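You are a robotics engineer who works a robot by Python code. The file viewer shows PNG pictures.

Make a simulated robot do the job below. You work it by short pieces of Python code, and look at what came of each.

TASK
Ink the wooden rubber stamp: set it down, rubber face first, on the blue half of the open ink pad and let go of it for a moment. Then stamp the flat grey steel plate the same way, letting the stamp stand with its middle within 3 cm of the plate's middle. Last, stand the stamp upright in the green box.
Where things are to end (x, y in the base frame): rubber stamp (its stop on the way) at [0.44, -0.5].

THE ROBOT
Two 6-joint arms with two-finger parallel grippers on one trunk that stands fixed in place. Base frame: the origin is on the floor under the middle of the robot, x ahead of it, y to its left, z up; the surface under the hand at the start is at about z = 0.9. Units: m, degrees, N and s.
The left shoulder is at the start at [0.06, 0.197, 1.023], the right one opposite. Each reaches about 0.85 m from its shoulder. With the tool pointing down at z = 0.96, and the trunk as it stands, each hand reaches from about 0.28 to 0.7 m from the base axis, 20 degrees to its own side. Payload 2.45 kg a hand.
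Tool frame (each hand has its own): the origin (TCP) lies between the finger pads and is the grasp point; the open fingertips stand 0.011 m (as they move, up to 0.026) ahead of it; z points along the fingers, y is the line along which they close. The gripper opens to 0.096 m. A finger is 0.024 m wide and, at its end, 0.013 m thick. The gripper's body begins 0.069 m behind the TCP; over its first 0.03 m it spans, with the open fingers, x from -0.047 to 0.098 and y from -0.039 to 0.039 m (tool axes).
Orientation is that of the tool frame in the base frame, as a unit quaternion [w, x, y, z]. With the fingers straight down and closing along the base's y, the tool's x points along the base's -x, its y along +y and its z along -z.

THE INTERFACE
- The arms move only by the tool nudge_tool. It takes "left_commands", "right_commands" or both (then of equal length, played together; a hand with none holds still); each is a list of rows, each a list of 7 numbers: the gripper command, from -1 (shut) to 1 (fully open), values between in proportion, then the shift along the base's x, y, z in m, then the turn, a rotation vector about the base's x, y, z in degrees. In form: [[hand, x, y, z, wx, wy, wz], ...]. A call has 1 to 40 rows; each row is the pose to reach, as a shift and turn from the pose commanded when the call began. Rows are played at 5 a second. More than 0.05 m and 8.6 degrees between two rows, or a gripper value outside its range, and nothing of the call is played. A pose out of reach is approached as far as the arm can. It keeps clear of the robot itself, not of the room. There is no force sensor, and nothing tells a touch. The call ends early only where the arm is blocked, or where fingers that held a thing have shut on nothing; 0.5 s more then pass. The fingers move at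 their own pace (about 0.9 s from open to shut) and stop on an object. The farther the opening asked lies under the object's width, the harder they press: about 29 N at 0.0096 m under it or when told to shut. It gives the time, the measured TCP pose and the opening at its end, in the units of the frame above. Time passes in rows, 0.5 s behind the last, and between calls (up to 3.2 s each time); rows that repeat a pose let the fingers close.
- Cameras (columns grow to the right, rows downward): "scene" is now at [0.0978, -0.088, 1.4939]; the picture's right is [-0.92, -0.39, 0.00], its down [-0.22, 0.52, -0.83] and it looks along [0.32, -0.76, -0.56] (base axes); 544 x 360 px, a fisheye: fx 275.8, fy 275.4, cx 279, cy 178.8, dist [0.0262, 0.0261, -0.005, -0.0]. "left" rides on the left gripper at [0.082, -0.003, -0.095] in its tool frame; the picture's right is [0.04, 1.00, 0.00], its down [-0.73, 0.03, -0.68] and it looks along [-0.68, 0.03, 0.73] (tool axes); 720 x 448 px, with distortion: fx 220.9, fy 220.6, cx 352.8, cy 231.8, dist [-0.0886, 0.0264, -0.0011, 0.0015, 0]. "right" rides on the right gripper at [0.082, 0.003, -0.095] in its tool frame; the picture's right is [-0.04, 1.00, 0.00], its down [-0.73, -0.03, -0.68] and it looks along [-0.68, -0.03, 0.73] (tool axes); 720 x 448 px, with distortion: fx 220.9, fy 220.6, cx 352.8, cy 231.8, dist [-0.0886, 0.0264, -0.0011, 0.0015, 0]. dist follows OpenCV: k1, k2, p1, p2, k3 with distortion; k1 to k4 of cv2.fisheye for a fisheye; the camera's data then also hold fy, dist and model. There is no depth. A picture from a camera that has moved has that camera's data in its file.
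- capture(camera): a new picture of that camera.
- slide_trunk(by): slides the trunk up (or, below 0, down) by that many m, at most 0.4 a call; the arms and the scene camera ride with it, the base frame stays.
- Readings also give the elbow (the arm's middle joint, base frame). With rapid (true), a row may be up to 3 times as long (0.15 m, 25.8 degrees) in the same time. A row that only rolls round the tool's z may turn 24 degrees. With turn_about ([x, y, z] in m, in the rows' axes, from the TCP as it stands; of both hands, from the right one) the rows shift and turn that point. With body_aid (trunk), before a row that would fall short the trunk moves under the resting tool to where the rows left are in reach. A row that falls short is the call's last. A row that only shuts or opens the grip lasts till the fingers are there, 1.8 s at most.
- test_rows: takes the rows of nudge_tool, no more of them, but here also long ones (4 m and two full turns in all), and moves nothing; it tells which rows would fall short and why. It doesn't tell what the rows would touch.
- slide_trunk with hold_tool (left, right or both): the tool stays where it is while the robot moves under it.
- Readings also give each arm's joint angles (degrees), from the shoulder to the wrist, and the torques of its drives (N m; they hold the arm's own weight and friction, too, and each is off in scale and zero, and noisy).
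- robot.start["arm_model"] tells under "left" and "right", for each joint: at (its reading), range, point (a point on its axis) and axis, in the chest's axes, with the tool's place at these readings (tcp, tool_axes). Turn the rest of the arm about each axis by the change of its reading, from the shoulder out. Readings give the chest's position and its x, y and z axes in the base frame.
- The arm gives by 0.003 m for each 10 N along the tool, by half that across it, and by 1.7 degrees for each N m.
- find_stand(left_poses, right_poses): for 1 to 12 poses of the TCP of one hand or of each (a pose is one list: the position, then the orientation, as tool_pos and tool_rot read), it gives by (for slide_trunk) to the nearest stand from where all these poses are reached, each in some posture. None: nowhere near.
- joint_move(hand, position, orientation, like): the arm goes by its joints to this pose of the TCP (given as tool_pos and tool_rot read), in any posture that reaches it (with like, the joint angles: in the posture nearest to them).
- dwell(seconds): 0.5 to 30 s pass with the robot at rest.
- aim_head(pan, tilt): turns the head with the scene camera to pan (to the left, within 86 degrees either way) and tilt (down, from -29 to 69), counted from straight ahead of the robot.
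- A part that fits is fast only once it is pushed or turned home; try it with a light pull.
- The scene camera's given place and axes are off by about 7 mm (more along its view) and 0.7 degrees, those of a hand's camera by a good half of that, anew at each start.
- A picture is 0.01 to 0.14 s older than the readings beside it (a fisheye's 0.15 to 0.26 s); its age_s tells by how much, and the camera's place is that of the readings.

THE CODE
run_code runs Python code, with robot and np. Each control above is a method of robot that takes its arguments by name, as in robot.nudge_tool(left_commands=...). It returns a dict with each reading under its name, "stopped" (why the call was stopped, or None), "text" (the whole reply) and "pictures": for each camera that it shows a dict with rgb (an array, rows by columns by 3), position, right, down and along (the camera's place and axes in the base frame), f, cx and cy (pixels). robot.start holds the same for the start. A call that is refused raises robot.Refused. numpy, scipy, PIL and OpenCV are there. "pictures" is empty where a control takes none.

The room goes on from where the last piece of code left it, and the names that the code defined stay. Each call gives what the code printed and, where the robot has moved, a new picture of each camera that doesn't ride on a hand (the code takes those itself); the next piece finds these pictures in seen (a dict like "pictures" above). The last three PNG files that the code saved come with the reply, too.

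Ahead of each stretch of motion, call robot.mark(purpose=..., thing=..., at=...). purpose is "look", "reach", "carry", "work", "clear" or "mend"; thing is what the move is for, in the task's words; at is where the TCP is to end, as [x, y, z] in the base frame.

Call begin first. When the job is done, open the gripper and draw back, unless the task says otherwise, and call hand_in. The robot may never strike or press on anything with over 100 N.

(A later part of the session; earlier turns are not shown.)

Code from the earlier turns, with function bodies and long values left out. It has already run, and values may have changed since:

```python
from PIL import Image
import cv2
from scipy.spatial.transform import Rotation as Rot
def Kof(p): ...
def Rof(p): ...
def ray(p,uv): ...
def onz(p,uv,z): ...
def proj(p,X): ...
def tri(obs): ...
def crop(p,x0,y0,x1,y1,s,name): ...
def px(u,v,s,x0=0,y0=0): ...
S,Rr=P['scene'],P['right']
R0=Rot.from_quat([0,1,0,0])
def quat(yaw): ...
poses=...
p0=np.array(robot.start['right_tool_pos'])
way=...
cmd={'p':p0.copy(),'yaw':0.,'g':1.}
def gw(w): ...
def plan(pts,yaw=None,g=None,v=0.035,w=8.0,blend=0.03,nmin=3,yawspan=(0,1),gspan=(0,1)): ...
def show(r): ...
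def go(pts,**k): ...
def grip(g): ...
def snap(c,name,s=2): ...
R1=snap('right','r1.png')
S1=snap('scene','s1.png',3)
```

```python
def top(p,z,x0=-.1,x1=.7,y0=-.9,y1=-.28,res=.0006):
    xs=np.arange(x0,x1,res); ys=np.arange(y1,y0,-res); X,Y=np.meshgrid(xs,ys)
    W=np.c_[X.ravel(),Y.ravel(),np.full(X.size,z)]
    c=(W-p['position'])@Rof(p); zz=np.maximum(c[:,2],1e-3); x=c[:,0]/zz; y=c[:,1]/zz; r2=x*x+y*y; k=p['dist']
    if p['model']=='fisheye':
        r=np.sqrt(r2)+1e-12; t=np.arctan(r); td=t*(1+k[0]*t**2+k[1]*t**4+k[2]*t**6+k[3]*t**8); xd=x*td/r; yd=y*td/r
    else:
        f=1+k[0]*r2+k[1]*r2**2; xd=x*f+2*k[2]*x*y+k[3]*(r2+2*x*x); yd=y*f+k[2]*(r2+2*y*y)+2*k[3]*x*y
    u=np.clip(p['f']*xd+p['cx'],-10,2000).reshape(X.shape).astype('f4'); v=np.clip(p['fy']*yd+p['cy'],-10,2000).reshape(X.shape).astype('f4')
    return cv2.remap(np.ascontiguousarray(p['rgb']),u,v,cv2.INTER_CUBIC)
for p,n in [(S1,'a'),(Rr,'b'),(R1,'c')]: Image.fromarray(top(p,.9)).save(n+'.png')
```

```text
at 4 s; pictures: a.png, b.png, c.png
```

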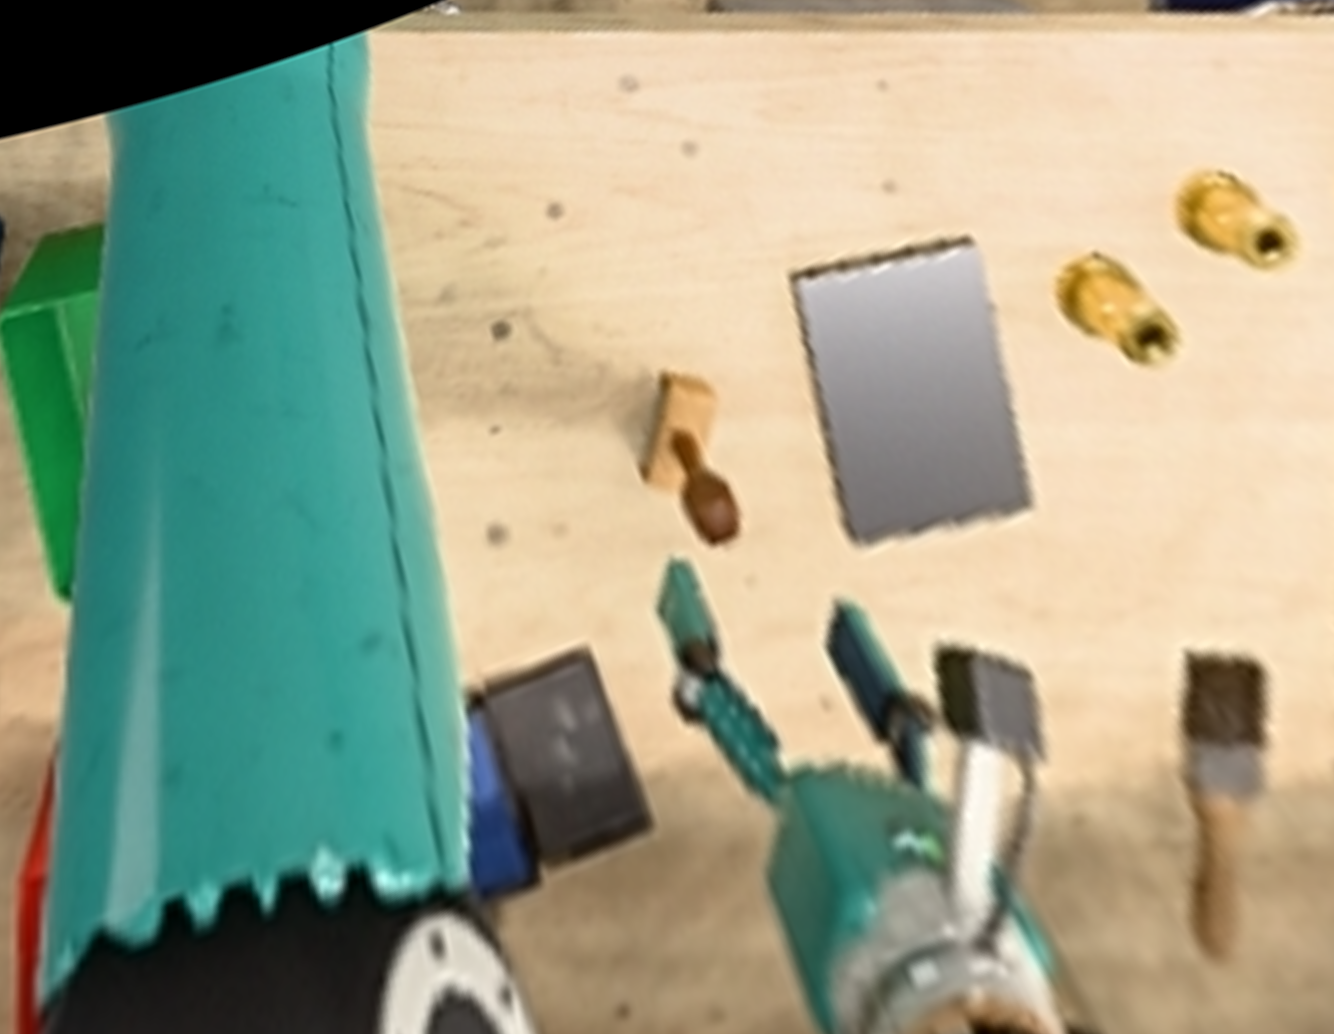

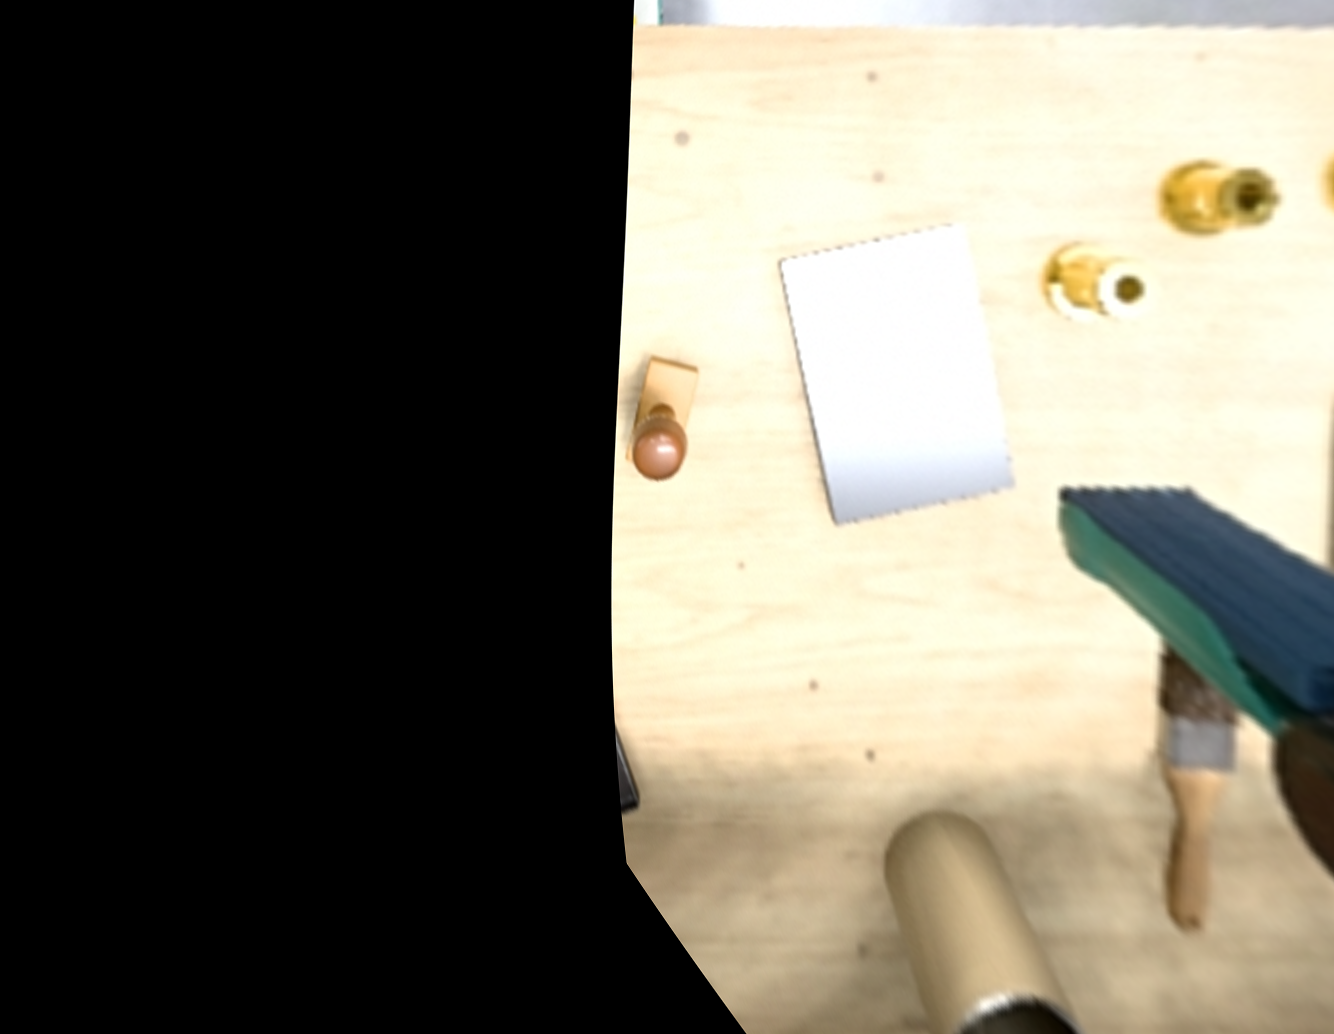

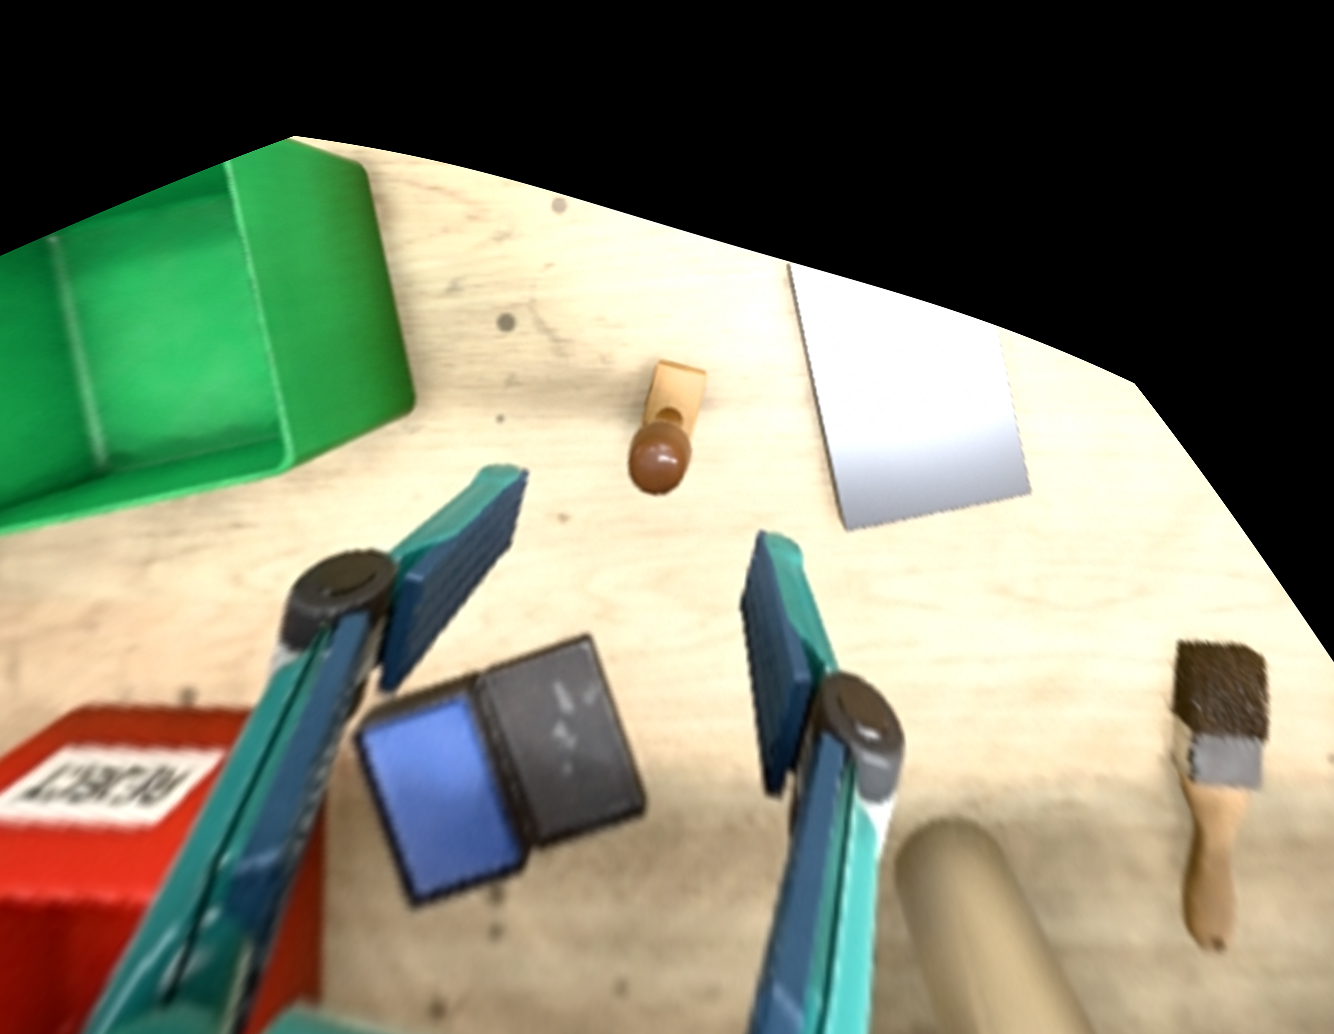

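```python
from scipy.optimize import least_squares
def tv(p,u,v): return proj(p,[-.1+u*.0006,-.28-v*.0006,.9])[0]
V={'S':S1,'A':Rr,'B':R1}
TP={'A':(np.array(robot.start['right_tool_pos']),R0.as_matrix()),'B':(np.array([0.2989,-0.5256,1.042]),(Rot.from_euler('z',-103.97,degrees=True)*R0).as_matrix())}
F=[('t',dict(S=(689,148),A=(682,138))),('t',dict(S=(883,86),A=(872,76))),('t',dict(S=(889,187),A=(878,177))),('t',dict(S=(555,210),B=(559,205))),('t',dict(S=(501,329),B=(506,322))),('t',dict(S=(494,429),B=(500,418))),('t',dict(S=(559,529),B=(563,517))),('t',dict(S=(751,581),A=(741,565))),('t',dict(S=(827,704),A=(813,685))),('t',dict(S=(623,1010),B=(622,987))),
('p',dict(S=(795,280),A=(781,262),B=(790,266))),('p',dict(S=(860,544),A=(836,523),B=(848,529))),('p',dict(S=(1033,507),A=(1014,485),B=(1030,492))),('p',dict(S=(975,243),A=(960,224))),
('f',dict(S=(653,826),A=(639,805),B=(646,812))),('f',dict(S=(710,506),A=(660,448),B=(660,457)))]
F=[(k,{n:tv(V[n],*uv) for n,uv in o.items()}) for k,o in F]
F+=[('f',dict(A=px(810,222,10,200,0),B=px(207,172,10,320,95),S=px(368,765,12,240,200))),('f',dict(A=px(806,516,10,200,0),B=px(513,162,10,320,95),S=px(268,712,12,240,200)))]
def corr(p,d):
    q=dict(p); R=Rof(p); q['position']=p['position']+R@d[:3]; R=R@Rot.from_rotvec(d[3:6]).as_matrix(); q['right'],q['down'],q['along']=R.T; return q
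FG=[('A',(545,391),1,-.048,0),('A',(882,382),1,.048,0),('A',(565,451),-1,-.048,0),('A',(864,441),-1,.048,0),('B',(594,373),1,-.035,1),('B',(831,366),1,.035,1),('B',(608,431),-1,-.035,1),('B',(819,424),-1,.035,1)]
def res(x):
    ds,dh,zt,th,fz,fx=x[:6],x[6:12],x[12],x[13],x[14:16],x[16]; X=x[17:].reshape(-1,3)
    C={n:corr(p,ds if p['model']=='fisheye' else dh) for n,p in V.items()}
    r=[ds[:3]/.005,ds[3:]/.008,dh[:3]/.003,dh[3:]/.005,[(zt-.9)/.01,(th-.005)/.003,(fz[0]-.011)/.001,(fz[1]-.018)/.006,(fx-.011)/.002]]
    for (k,o),Xi in zip(F,X):
        for n,uv in o.items(): r.append((proj(C[n],Xi)[0]-uv)/.5)
        if k=='t': r.append([(Xi[2]-zt)/1e-4])
        if k=='p': r.append([(Xi[2]-zt-th)/1e-4])
    for n,uv,sx,y,i in FG: r.append((proj(C[n],TP[n][0]+TP[n][1]@[sx*fx,y,fz[i]])[0]-px(*uv,2))/1.5)
    return np.concatenate(r)
x0=np.r_[np.zeros(12),.9,.005,.011,.018,.011,np.concatenate([onz(V[list(o)[0]],list(o.values())[0],.91) for k,o in F])]
sol=least_squares(res,x0,x_scale=.01,loss='soft_l1'); x=sol.x
sd=np.sqrt(np.diag(np.linalg.inv(sol.jac.T@sol.jac)))
print(x[:17],'\n',sd[:17],sol.cost); print(x[17:].reshape(-1,3)[10:],sd[17:].reshape(-1,3)[10:]); print(np.round(sol.fun,1))
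ds,dh=x[:6],x[6:12]
```

```text
[-0.0019  0.0029 -0.0004 -0.0034  0.0036 -0.0032 -0.001   0.001   0.0008
 -0.0032 -0.0035 -0.0062  0.8959  0.0081  0.0108  0.0235  0.0113] 
 [0.0036 0.0036 0.0037 0.0043 0.0047 0.0045 0.0007 0.0009 0.0011 0.0027
 0.0041 0.0027 0.0027 0.002  0.001  0.0015 0.0004] 12.322253600780979
[[ 0.3701 -0.4407  0.9039]
 [ 0.4044 -0.5958  0.9039]
 [ 0.5108 -0.5732  0.9039]
 [ 0.4767 -0.4176  0.9039]
 [ 0.2863 -0.7656  0.9031]
 [ 0.3004 -0.5295  0.9573]
 [ 0.2933 -0.4961  0.9137]
 [ 0.3207 -0.504   0.9102]] [[0.0007 0.0005 0.003 ]
 [0.0012 0.0018 0.003 ]
 [0.0021 0.0018 0.003 ]
 [0.0016 0.0011 0.003 ]
 [0.0015 0.0051 0.0047]
 [0.0006 0.0016 0.0036]
 [0.0005 0.0009 0.0037]
 [0.0005 0.0011 0.004 ]]
[-0.4  0.6 -0.1 -0.4  0.4 -0.4 -0.3  0.3  0.3 -0.6 -0.7 -1.2 -0.4  1.
 -0.2  0.9  0.1 -0.3 -0.1 -0.  -0.1 -0.   0.1  0.4 -0.2  0.1  0.   0.1
 -0.   0.   0.  -0.   0.1 -0.2 -0.  -0.  -0.   0.1 -0.3 -0.  -0.1 -0.
 -0.5  0.2 -0.1  0.2 -0.  -0.3 -0.1 -0.1  0.1 -0.  -0.  -0.2  0.1 -0.1
 -0.   0.6 -0.1  0.1  0.1  0.   0.2  0.1  0.1 -0.1  0.   0.5 -0.3 -0.7
 -0.2  0.1 -0.3 -0.   2.4  0.8  0.4  1.1 -0.2  0.3  0.  -0.4  0.2  0.2
  1.  -0.5  0.   0.  -0.2  0.2 -0.1 -0.   0.   0.3 -0.5  0.2 -0.4  0.8
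  0.1 -0.3 -0.1  0.2 -0.8  0.7  0.1 -0.4  0.  -0.1 -0.1 -0.6  0.3 -0.1
  0.2 -0.2 -0.  -0.2  0.1  0.7 -0.   0.3 -0.3  0.4 -0.4  0.9  0.4  0.1
  0.2 -2.6  0.3 -0.1 -0.1 -1.7  0.5]
at 4 s; pictures: none, as the robot has not moved
```

```python
B=corr(R1,dh); Sc=corr(S1,ds)
for z in (.908,.913):
    c=np.array([onz(B,px(*a,10,275,225),z) for a in [(370,350),(738,632),(483,738),(108,494)]]); print(c,c.mean(0))
print('blue far corner',tri([(B,px(738,632,10,275,225)),(Sc,px(985,278,10,230,180))]))
robot.mark(purpose='reach',thing='wooden rubber stamp',at=[.300,-.5285,.966])
r=go([[.300,-.5285,.966]],g=gw(.052),v=.025)
R2=snap('right','r2.png'); S2=snap('scene','s2.png',3); r2=r
```

```text
[[ 0.1799 -0.6915  0.908 ]
 [ 0.2133 -0.7854  0.908 ]
 [ 0.1529 -0.809   0.908 ]
 [ 0.1192 -0.7158  0.908 ]] [ 0.1663 -0.7504  0.908 ]
[[ 0.183  -0.6862  0.913 ]
 [ 0.2157 -0.778   0.913 ]
 [ 0.1566 -0.8011  0.913 ]
 [ 0.1236 -0.7099  0.913 ]] [ 0.1697 -0.7438  0.913 ]
blue far corner (array([ 0.2131, -0.786 ,  0.9075]), [array([-0., -0.]), array([-0., -0.])])
4 rows
t 5.5 stopped None pos [0.2997, -0.5283, 0.9653] ypr [-103.8081    0.1414    0.1804] w 0.0521 
 q [46.7, 5.9, 0.0, 103.2, -16.2, 57.3, 64.4] tq [-2.17, -12.43, -0.16, -5.95, -0.06, -0.01, 0.02] elbow [0.1062, -0.3587, 1.3146] chest [0.0007, -0.0013, 1.0222]
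at 6 s; pictures: scene, r2.png, s2.png
```

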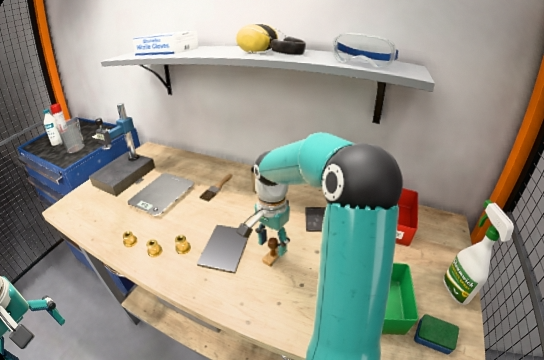

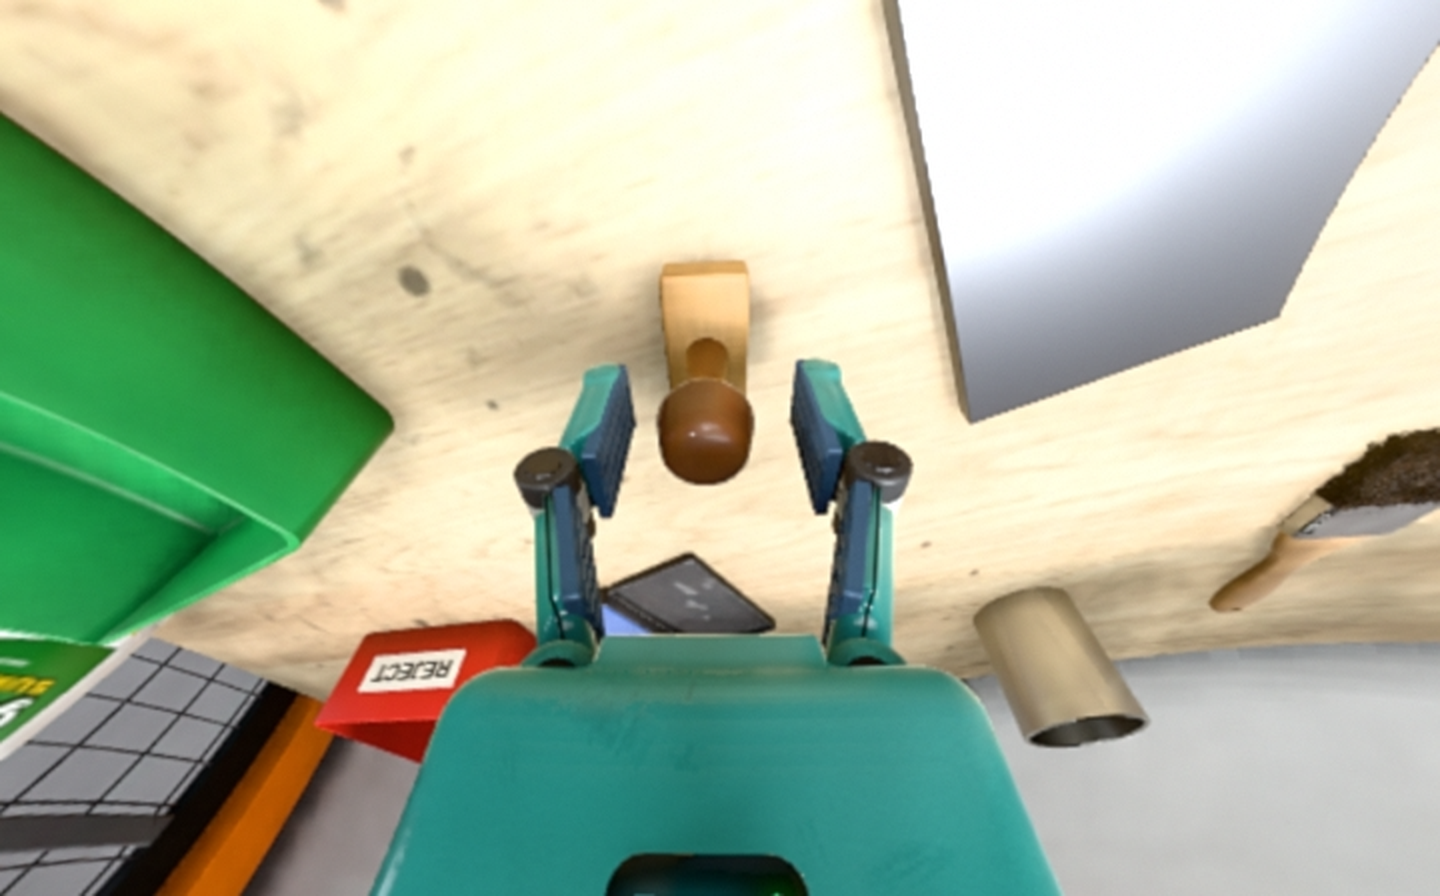

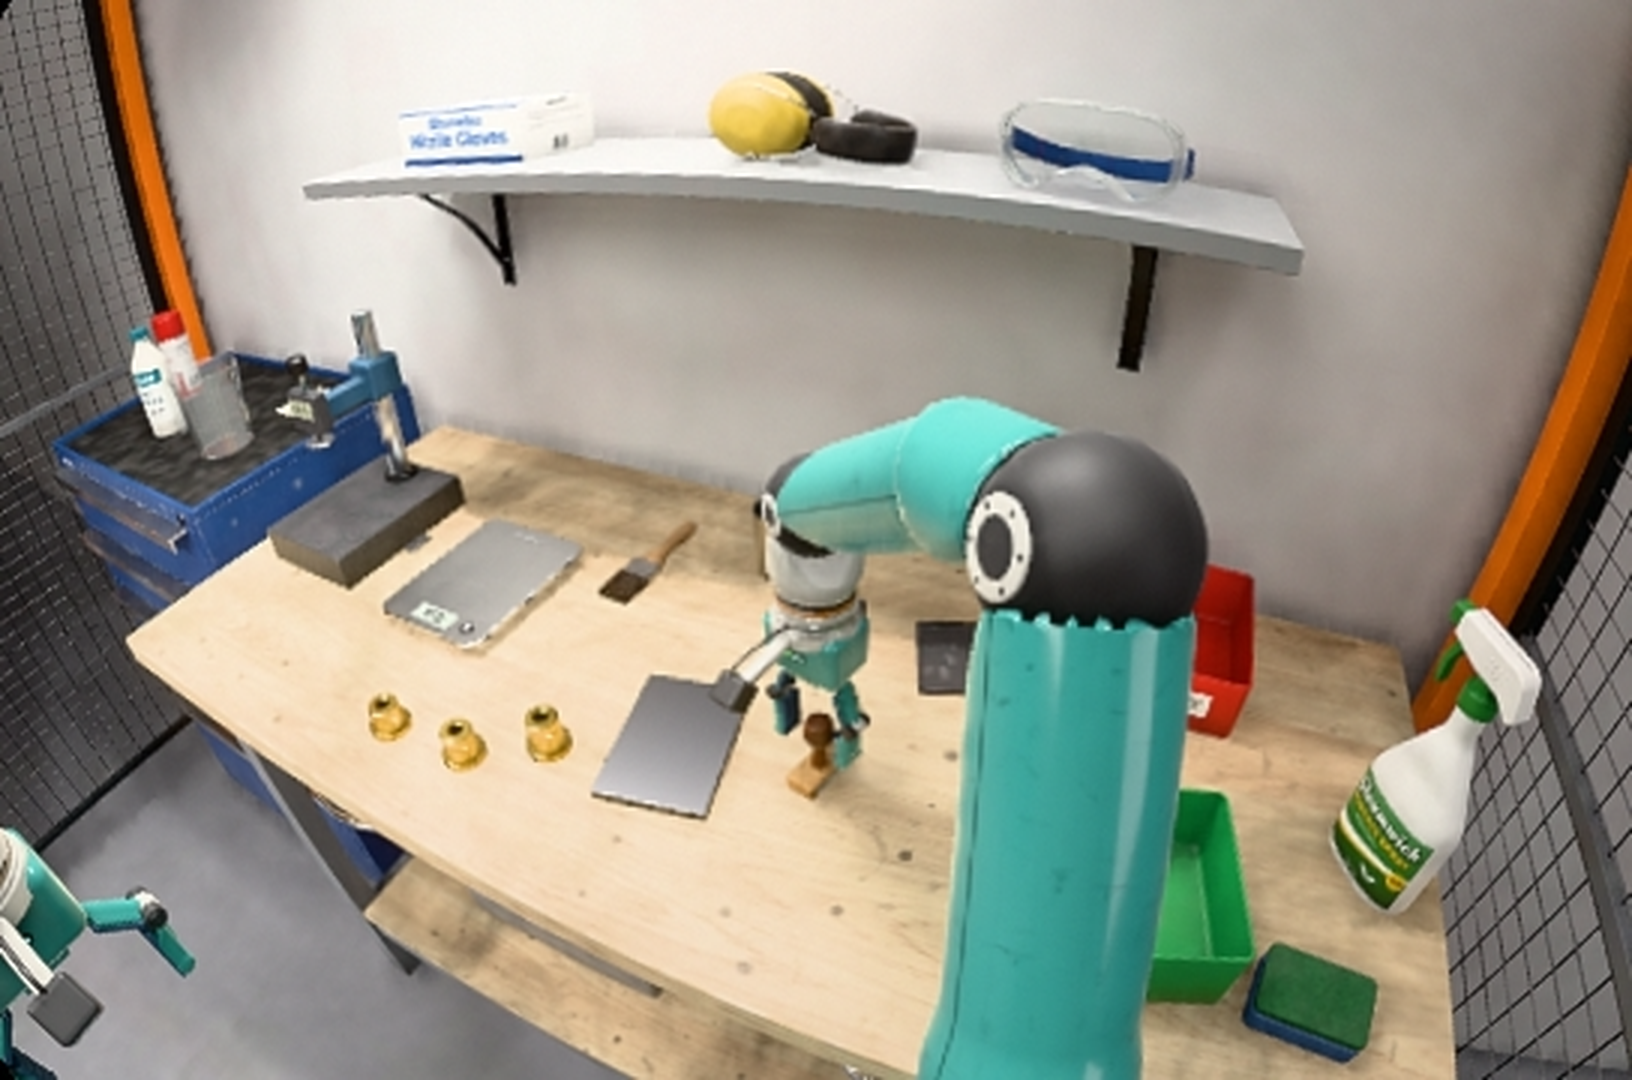

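```python
V['C']=R2
for i,uv in [(4,(414,281)),(5,(492,404)),(8,(926,545)),(11,(972,422)),(12,(1281,316)),(15,(706,430)),(16,(661,278)),(17,(749,274))]: F[i][1]['C']=px(*uv,2)
F.append(('t',dict(A=tv(Rr,870,755),C=px(974,572,2))))
F.append(('f',dict(B=px(405,422,2),C=px(296,545,2))))
F.append(('f',dict(B=px(464,351,2),C=px(394,424,2))))
def fit():
    global x,ds,dh,sol
    x0=np.r_[np.zeros(12),.9,.005,.011,.018,.011,np.concatenate([onz(V[list(o)[0]],list(o.values())[0],.91) for k,o in F])]
    sol=least_squares(res,x0,x_scale=.01,loss='soft_l1'); x=sol.x
    sd=np.sqrt(np.diag(np.linalg.inv(sol.jac.T@sol.jac)))
    print(x[:17],'\n',sd[:17],sol.cost); print(np.c_[x[17:].reshape(-1,3),sd[17:].reshape(-1,3)][10:])
    ds,dh=x[:6],x[6:12]
fit()
Sc=corr(S1,ds)
def ony(p,uv,y): d=ray(p,uv); return p['position']+d*(y-p['position'][1])/d[1]
print('bench back',onz(Sc,px(1398,648,3),x[12]),onz(Sc,px(440,425,3),x[12]))
for yw in (-.96,-1.0):
    bk=ony(Sc,px(1275,198,3),yw); fr=onz(Sc,px(1303,248,3),bk[2]); un=ony(Sc,px(1299,274,3),fr[1])
    lb=ony(Sc,px(511,283,3),yw); d=ray(Sc,px(422,196,3))
    print(bk,fr,un,'bracket foot',ony(Sc,px(1128,369,3),yw),lb,Sc['position']+d*(lb[0]-Sc['position'][0])/d[0])
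way=[([.30,-.5285,1.01],0),([.168,-.747,1.01],33),([.168,-.747,.975],33)]
print(robot.test_rows(right_commands=[[0,*map(float,np.array(p)-cmd['p']),0,0,y] for p,y in way])['text'])
crop(R2,290,115,420,265,7,'a.png')
```

```text
[-0.0013  0.0032  0.0079 -0.002   0.0005 -0.002  -0.002   0.0005 -0.0004
 -0.007   0.0009 -0.0065  0.9022  0.0123  0.0108  0.0235  0.0114] 
 [0.0032 0.0036 0.0033 0.0043 0.0043 0.0043 0.0006 0.0009 0.001  0.0023
 0.0034 0.0027 0.0018 0.0017 0.001  0.0015 0.0004] 36.983070043067606
[[ 0.3679 -0.4404  0.9145  0.0006  0.0005  0.002 ]
 [ 0.4017 -0.5896  0.9145  0.0009  0.0015  0.002 ]
 [ 0.5058 -0.5677  0.9145  0.0018  0.0014  0.002 ]
 [ 0.4724 -0.4165  0.9145  0.0013  0.001   0.002 ]
 [ 0.2881 -0.7579  0.9102  0.0013  0.0044  0.0041]
 [ 0.3007 -0.5274  0.9618  0.0005  0.001   0.0019]
 [ 0.2942 -0.4949  0.9203  0.0005  0.0009  0.0029]
 [ 0.3211 -0.5021  0.9182  0.0005  0.0011  0.0033]
 [ 0.4266 -0.7364  0.9022  0.0014  0.0022  0.0018]
 [ 0.147  -0.5273  0.9749  0.0056  0.0025  0.0032]
 [ 0.1445 -0.5281  0.9024  0.0038  0.0018  0.004 ]]
bench back [-0.2751 -0.9299  0.9022] [ 1.2022 -0.9351  0.9022]
[ 0.0039 -0.96    1.3699] [ 0.0034 -0.7229  1.3699] [ 0.0023 -0.7229  1.3502] bracket foot [ 0.1236 -0.96    1.1592] [ 0.9894 -0.96    1.1625] [ 0.9894 -0.8212  1.3274]
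[-0.0005 -1.      1.3645] [-0.0011 -0.752   1.3645] [-0.0023 -0.752   1.3439] bracket foot [ 0.1247 -1.      1.1441] [ 1.0304 -1.      1.1475] [ 1.0304 -0.8548  1.32  ]
every row is in reach
at 6 s; pictures: scene, a.png
```

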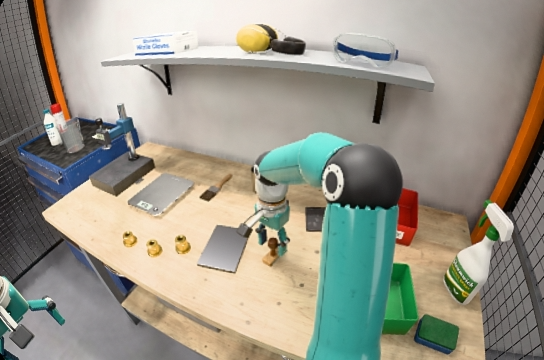

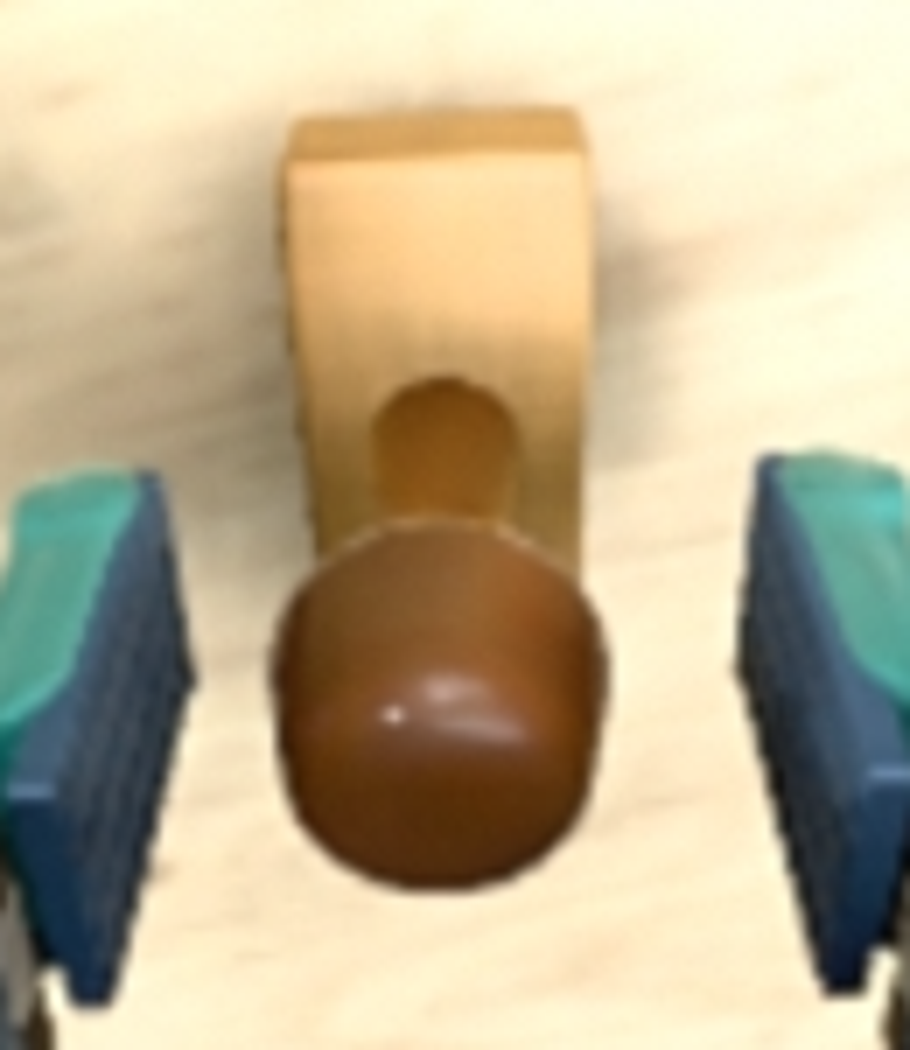

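```python
rr=robot.capture(camera='right'); R2b=rr['pictures']['right']; print(rr['text'])
print({k:v for k,v in R2.items() if k in('position','right','along','age_s')},{k:v for k,v in R2b.items() if k in('position','right','along','age_s')})
g=lambda p:cv2.cvtColor(np.ascontiguousarray(p['rgb']),cv2.COLOR_RGB2GRAY)
pts=np.array([o['C'] for k,o in F if 'C' in o],'f4').reshape(-1,1,2)
n,st,_=cv2.calcOpticalFlowPyrLK(g(R2),g(R2b),pts,None); print((n-pts).reshape(-1,2))
C={n:corr(p,ds if p['model']=='fisheye' else dh) for n,p in V.items()}
for (k,o),Xi in zip(F,x[17:].reshape(-1,3)): print(k,{n:np.round(proj(C[n],Xi)[0]-uv,1) for n,uv in o.items()})
crop(R2b,440,130,530,225,10,'a.png')
Image.fromarray(top(corr(R2b,dh),.9)).save('b.png');Image.fromarray(top(corr(R1,dh),.9)).save('c.png')
```

```text
taken
{'position': array([ 0.3252, -0.4506,  1.0619]), 'right': array([ 0.9606, -0.2779, -0.0025]), 'along': array([-0.19  , -0.6499, -0.7359]), 'age_s': 0.034} {'position': array([ 0.3252, -0.4506,  1.0619]), 'right': array([ 0.9606, -0.2779, -0.0025]), 'along': array([-0.19  , -0.6499, -0.7359]), 'age_s': 0.034}
[[ 0.1259  0.0989]
 [ 0.2159  0.6108]
 [ 0.0456 -0.096 ]
 [-0.1217  0.2458]
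 [ 0.1796  0.1444]
 [ 0.1228 -0.0806]
 [ 0.0019 -0.5124]
 [ 0.6691 -0.1589]
 [ 0.1769 -0.73  ]
 [ 0.1336  0.2839]
 [ 0.2822  0.0796]]
t {'S': array([-0.1,  0.2]), 'A': array([-0.1,  0. ])}
t {'S': array([-0. ,  0.6]), 'A': array([-0.2,  0.1])}
t {'S': array([-0. ,  0.2]), 'A': array([-0.1,  0. ])}
t {'S': array([ 0.1, -0.2]), 'B': array([-0. , -0.1])}
t {'S': array([-0.2, -0.3]), 'B': array([0.6, 0. ]), 'C': array([-0.6,  0. ])}
t {'S': array([-0.5,  0. ]), 'B': array([0.4, 0. ]), 'C': array([-0.5,  0.2])}
t {'S': array([-0.2,  0.1]), 'B': array([-0.1,  0.1])}
t {'S': array([-0.,  0.]), 'A': array([-0.,  0.])}
t {'S': array([0.2, 0. ]), 'A': array([-0.1,  0.4]), 'C': array([-0.2, -0.2])}
t {'S': array([0.2, 0. ]), 'B': array([ 0.1, -0.1])}
p {'S': array([ 0.7, -0.8]), 'A': array([-0.9, -0.8]), 'B': array([ 0.2, -0.3])}
p {'S': array([1.2, 0.4]), 'A': array([ 0.4, -0. ]), 'B': array([0.1, 0.3]), 'C': array([ 0.1, -0. ])}
p {'S': array([-0.1, -0. ]), 'A': array([0.2, 0.4]), 'B': array([ 2., -0.]), 'C': array([-0.9, -0.1])}
p {'S': array([ 0. , -0.3]), 'A': array([ 0.1, -0. ])}
f {'S': array([-0. , -0.1]), 'A': array([ 0.1, -0.2]), 'B': array([ 0.5, -0.1])}
f {'S': array([0. , 0.3]), 'A': array([ 0.5, -0.6]), 'B': array([0.4, 0.2]), 'C': array([0.1, 0.1])}
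f {'A': array([-0.5,  0.2]), 'B': array([0.4, 0.4]), 'S': array([-0.2,  0.1]), 'C': array([-0.7, -0.5])}
f {'A': array([-0.2,  0.3]), 'B': array([0.5, 0.2]), 'S': array([-0.1, -0.2]), 'C': array([-1.2, -0.3])}
t {'A': array([-0. ,  0.2]), 'C': array([-0.1, -0.1])}
f {'B': array([1.4, 1. ]), 'C': array([-0.5, -0.4])}
f {'B': array([0.4, 0.4]), 'C': array([-0.3, -0.3])}
at 6 s; pictures: a.png, b.png, c.png
```

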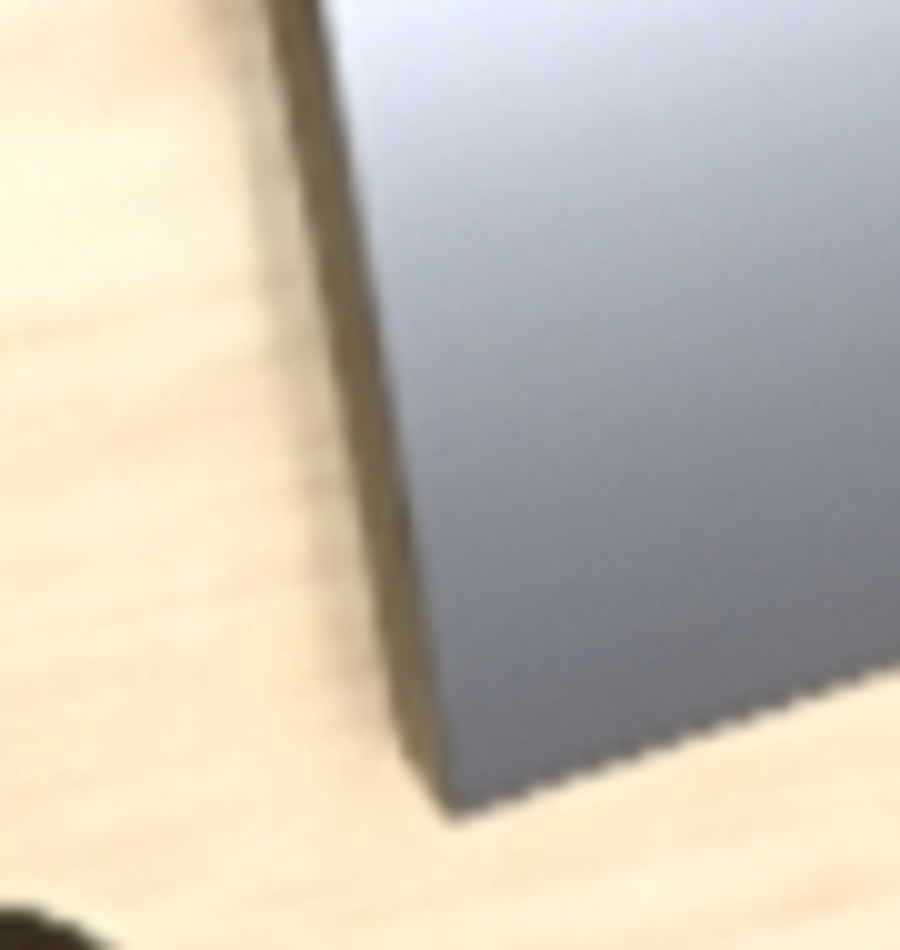

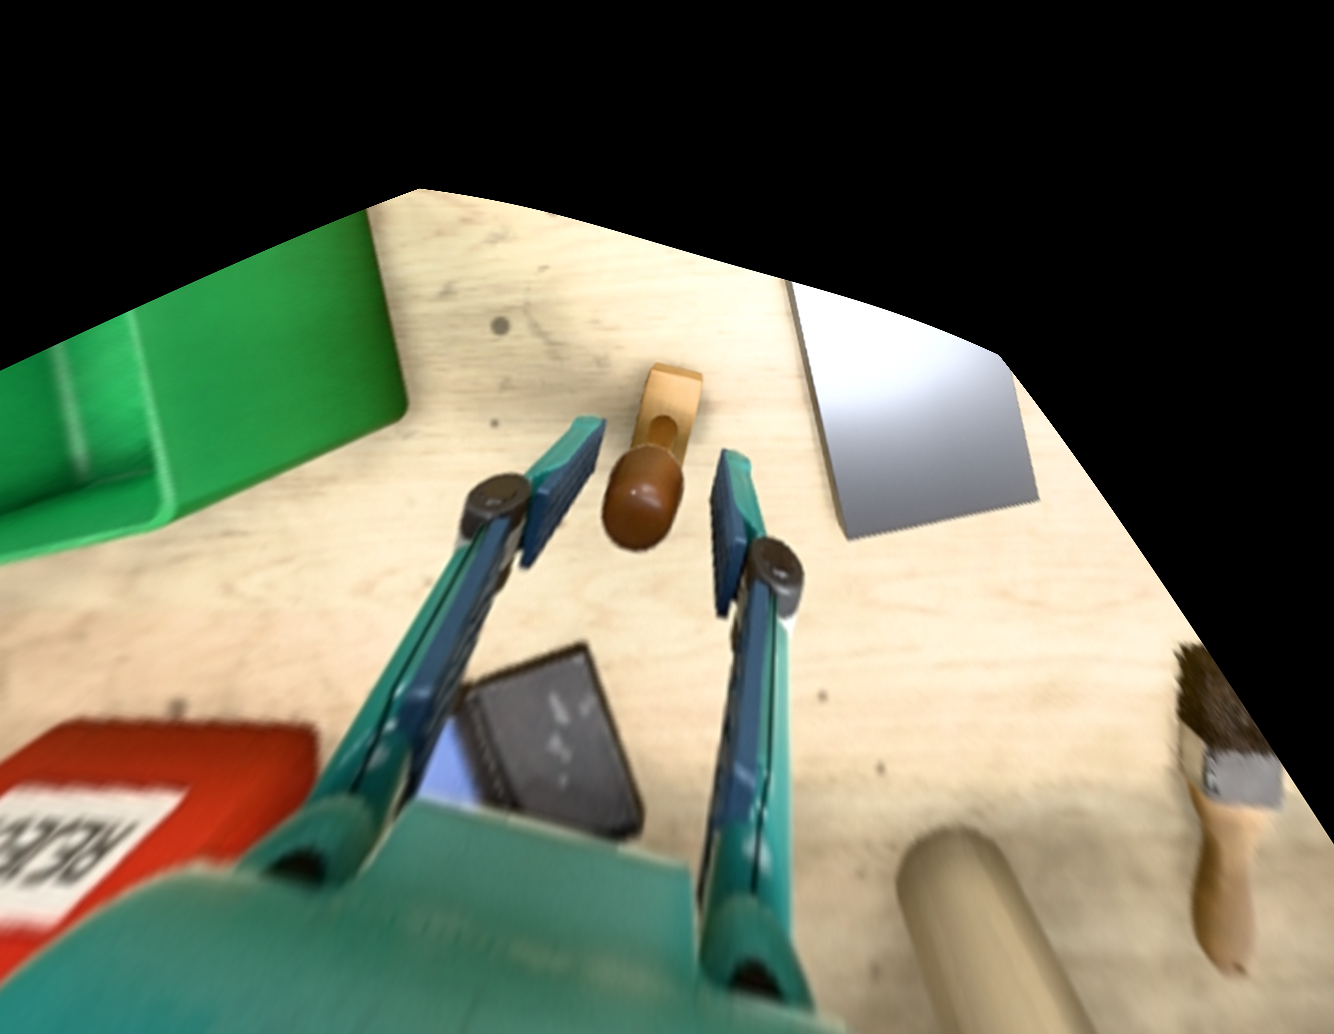

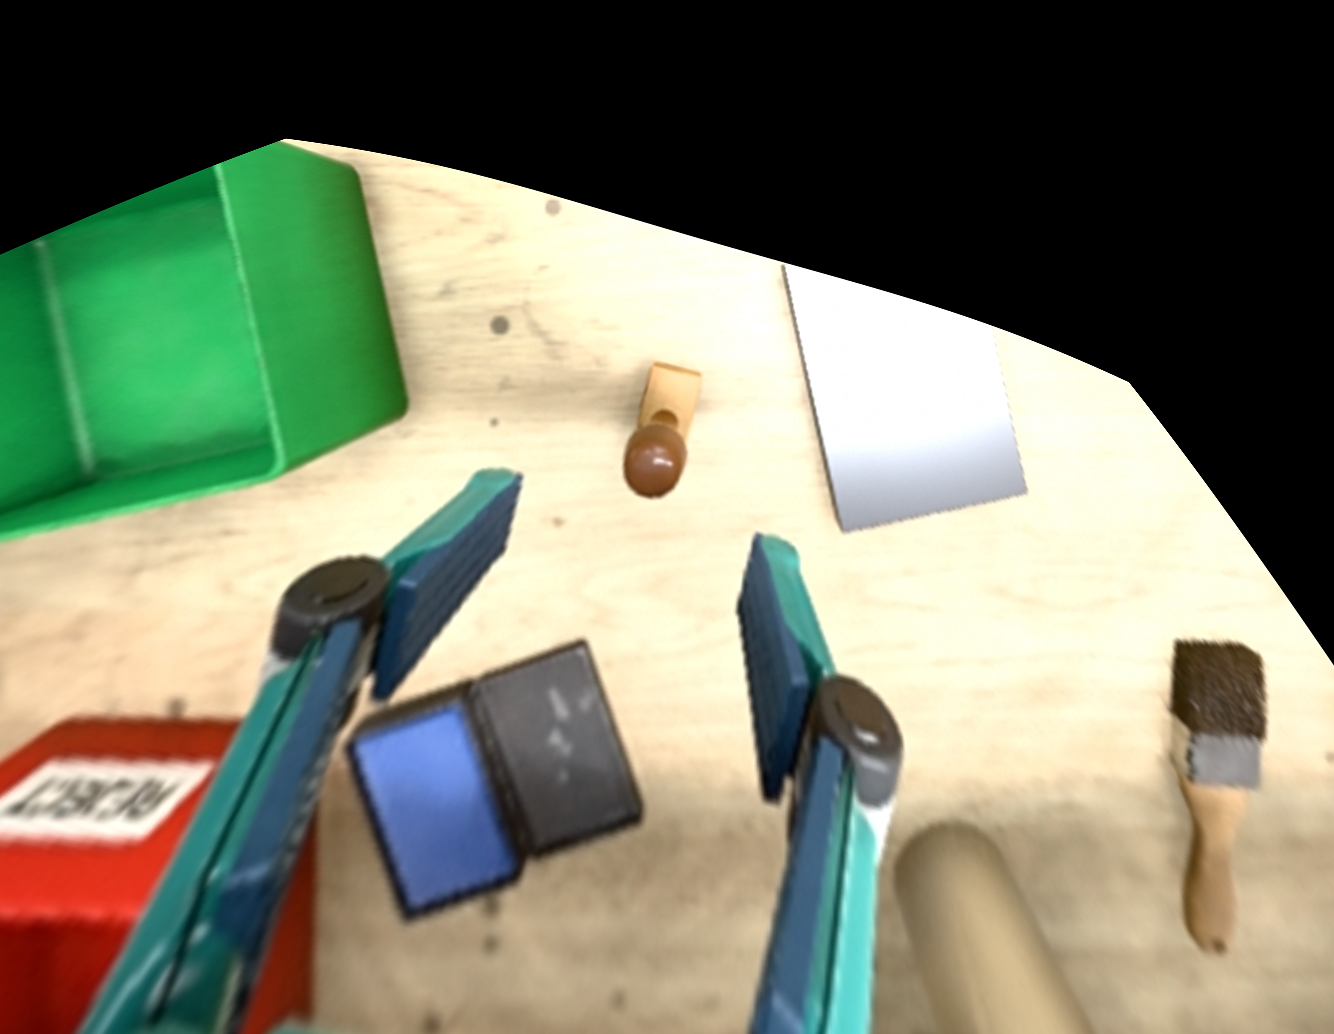

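```python
Cc=corr(R2b,dh)
def height(p,uvb,uvt,z0=.9):
    b=onz(p,uvb,z0); hs=np.arange(0,.12,.0002); e=np.linalg.norm(proj(p,b+np.outer(hs,[0,0,1]))-uvt,axis=1); return b,hs[e.argmin()],e.min()
print('plate thickness',height(Cc,px(402,748,10,440,130),px(453,822,10,440,130)))
robot.mark(purpose='reach',thing='wooden rubber stamp',at=[.298,-.528,.966])
r=robot.nudge_tool(right_commands=[[gw(.04),-.002,.0005,0,0,0,0],[-1,-.002,.0005,0,0,0,0]]); cmd['p']=cmd['p']+[-.002,.0005,0]; cmd['g']=-1.; show(r)
R3=snap('right','r3.png'); r3=r; crop(R3,290,115,420,265,7,'a.png')
```

```text
plate thickness (array([ 0.4028, -0.5937,  0.9   ]), np.float64(0.011000000000000001), np.float64(0.04193627602682712))
t 6.4 stopped None pos [0.2982, -0.5283, 0.9667] ypr [-103.8084    0.3023    0.1998] w 0.0284 
 q [46.9, 5.5, 0.0, 103.5, -16.2, 57.3, 64.2] tq [-2.1, -11.16, -0.21, -6.46, -0.03, -0.02, -0.03] elbow [0.1063, -0.3578, 1.3198] chest [0.0006, -0.0011, 1.0222]
at 6 s; pictures: scene, r3.png, a.png
```

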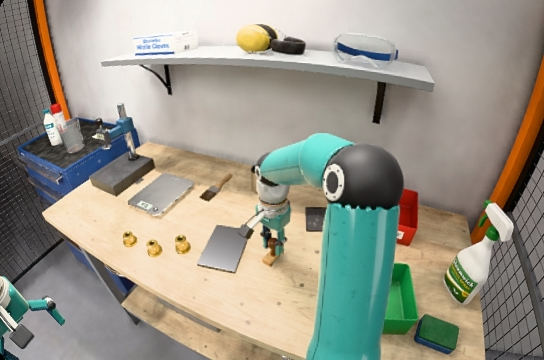

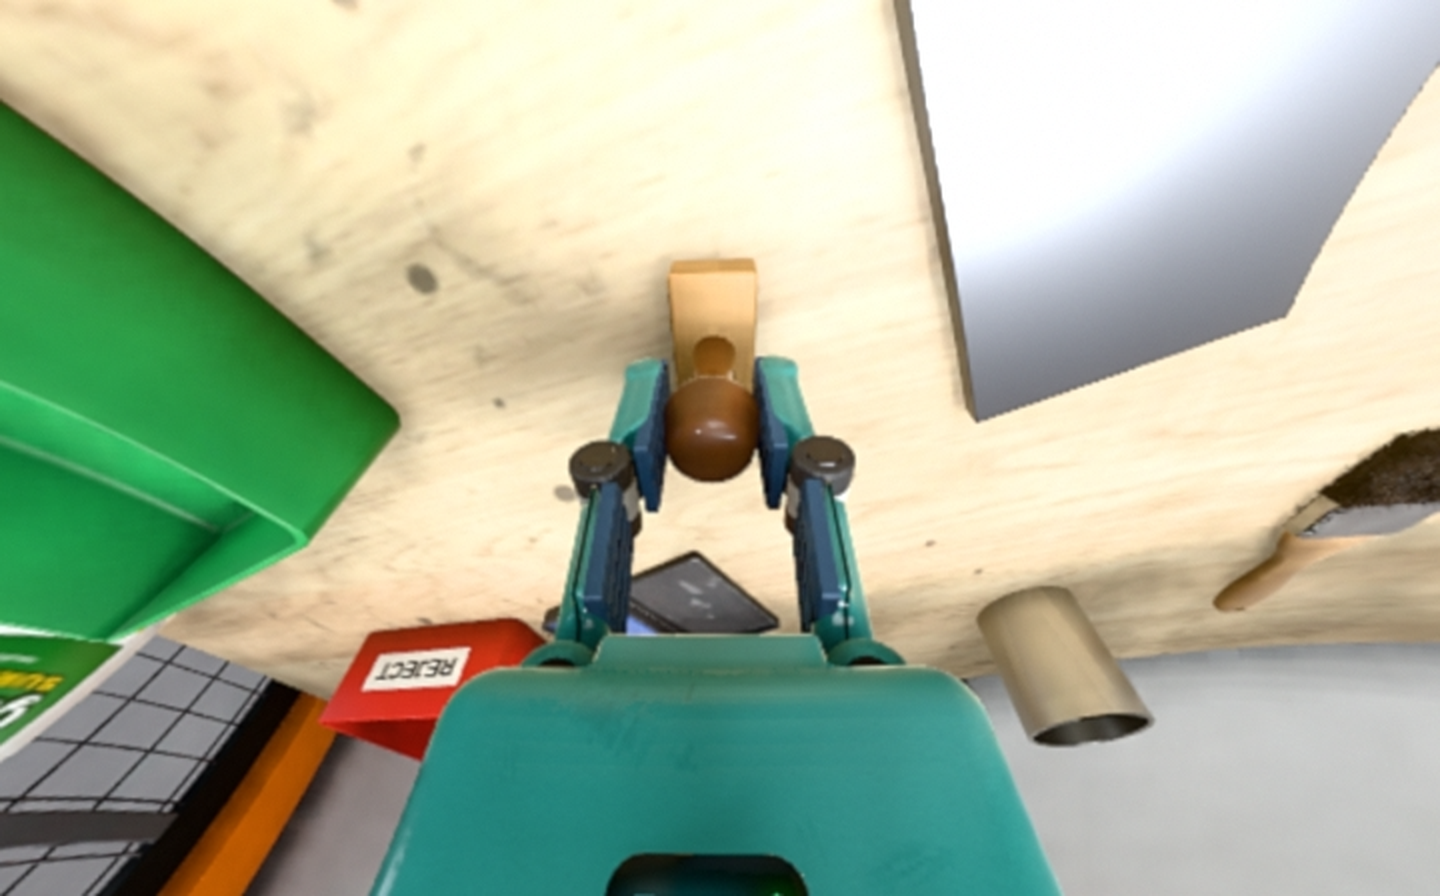

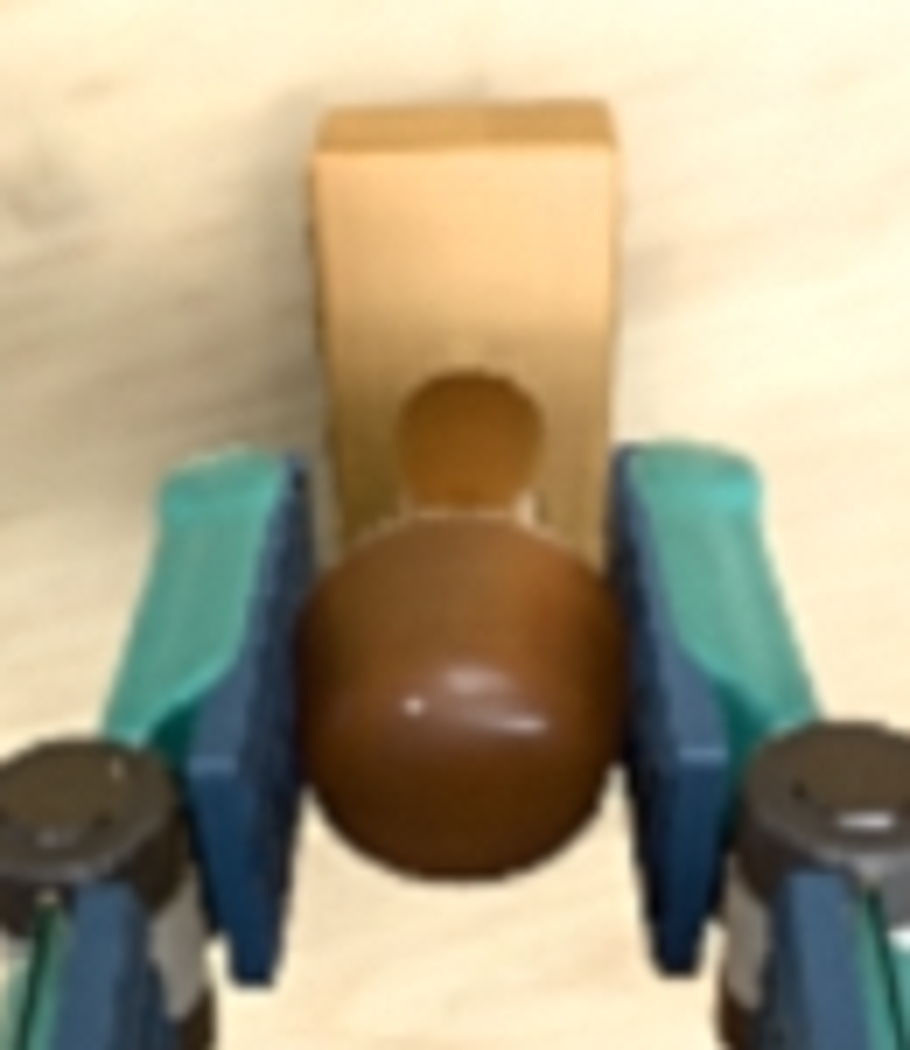

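```python
robot.mark(purpose='carry',thing='rubber stamp to the blue half of the ink pad',at=[.168,-.745,.979])
r=go([[.298,-.528,1.015],[.172,-.738,1.015],[.168,-.745,.998]],yaw=-70.5,v=.04,yawspan=(.1,.9))
R4=snap('right','r4.png'); r4=r; crop(R4,280,85,440,265,6,'a.png'); S4=snap('scene','s4.png',3)
```

```text
10 rows
t 8.2 stopped stopped in row 6 (right hand): the held thing left the tool; the commanded pose is now the measured one pos [0.2347, -0.6292, 1.0155] ypr [-86.0277  -0.0782   0.0838] w 0.0 
 q [62.3, 9.2, 0.0, 82.4, -9.7, 70.7, 25.5] tq [-1.67, -13.87, -0.16, -6.87, 0.04, 0.07, -0.02] elbow [0.1027, -0.3815, 1.3023] chest [0.0006, -0.0014, 1.0222]
at 9 s; pictures: scene, r4.png, a.png, s4.png
```

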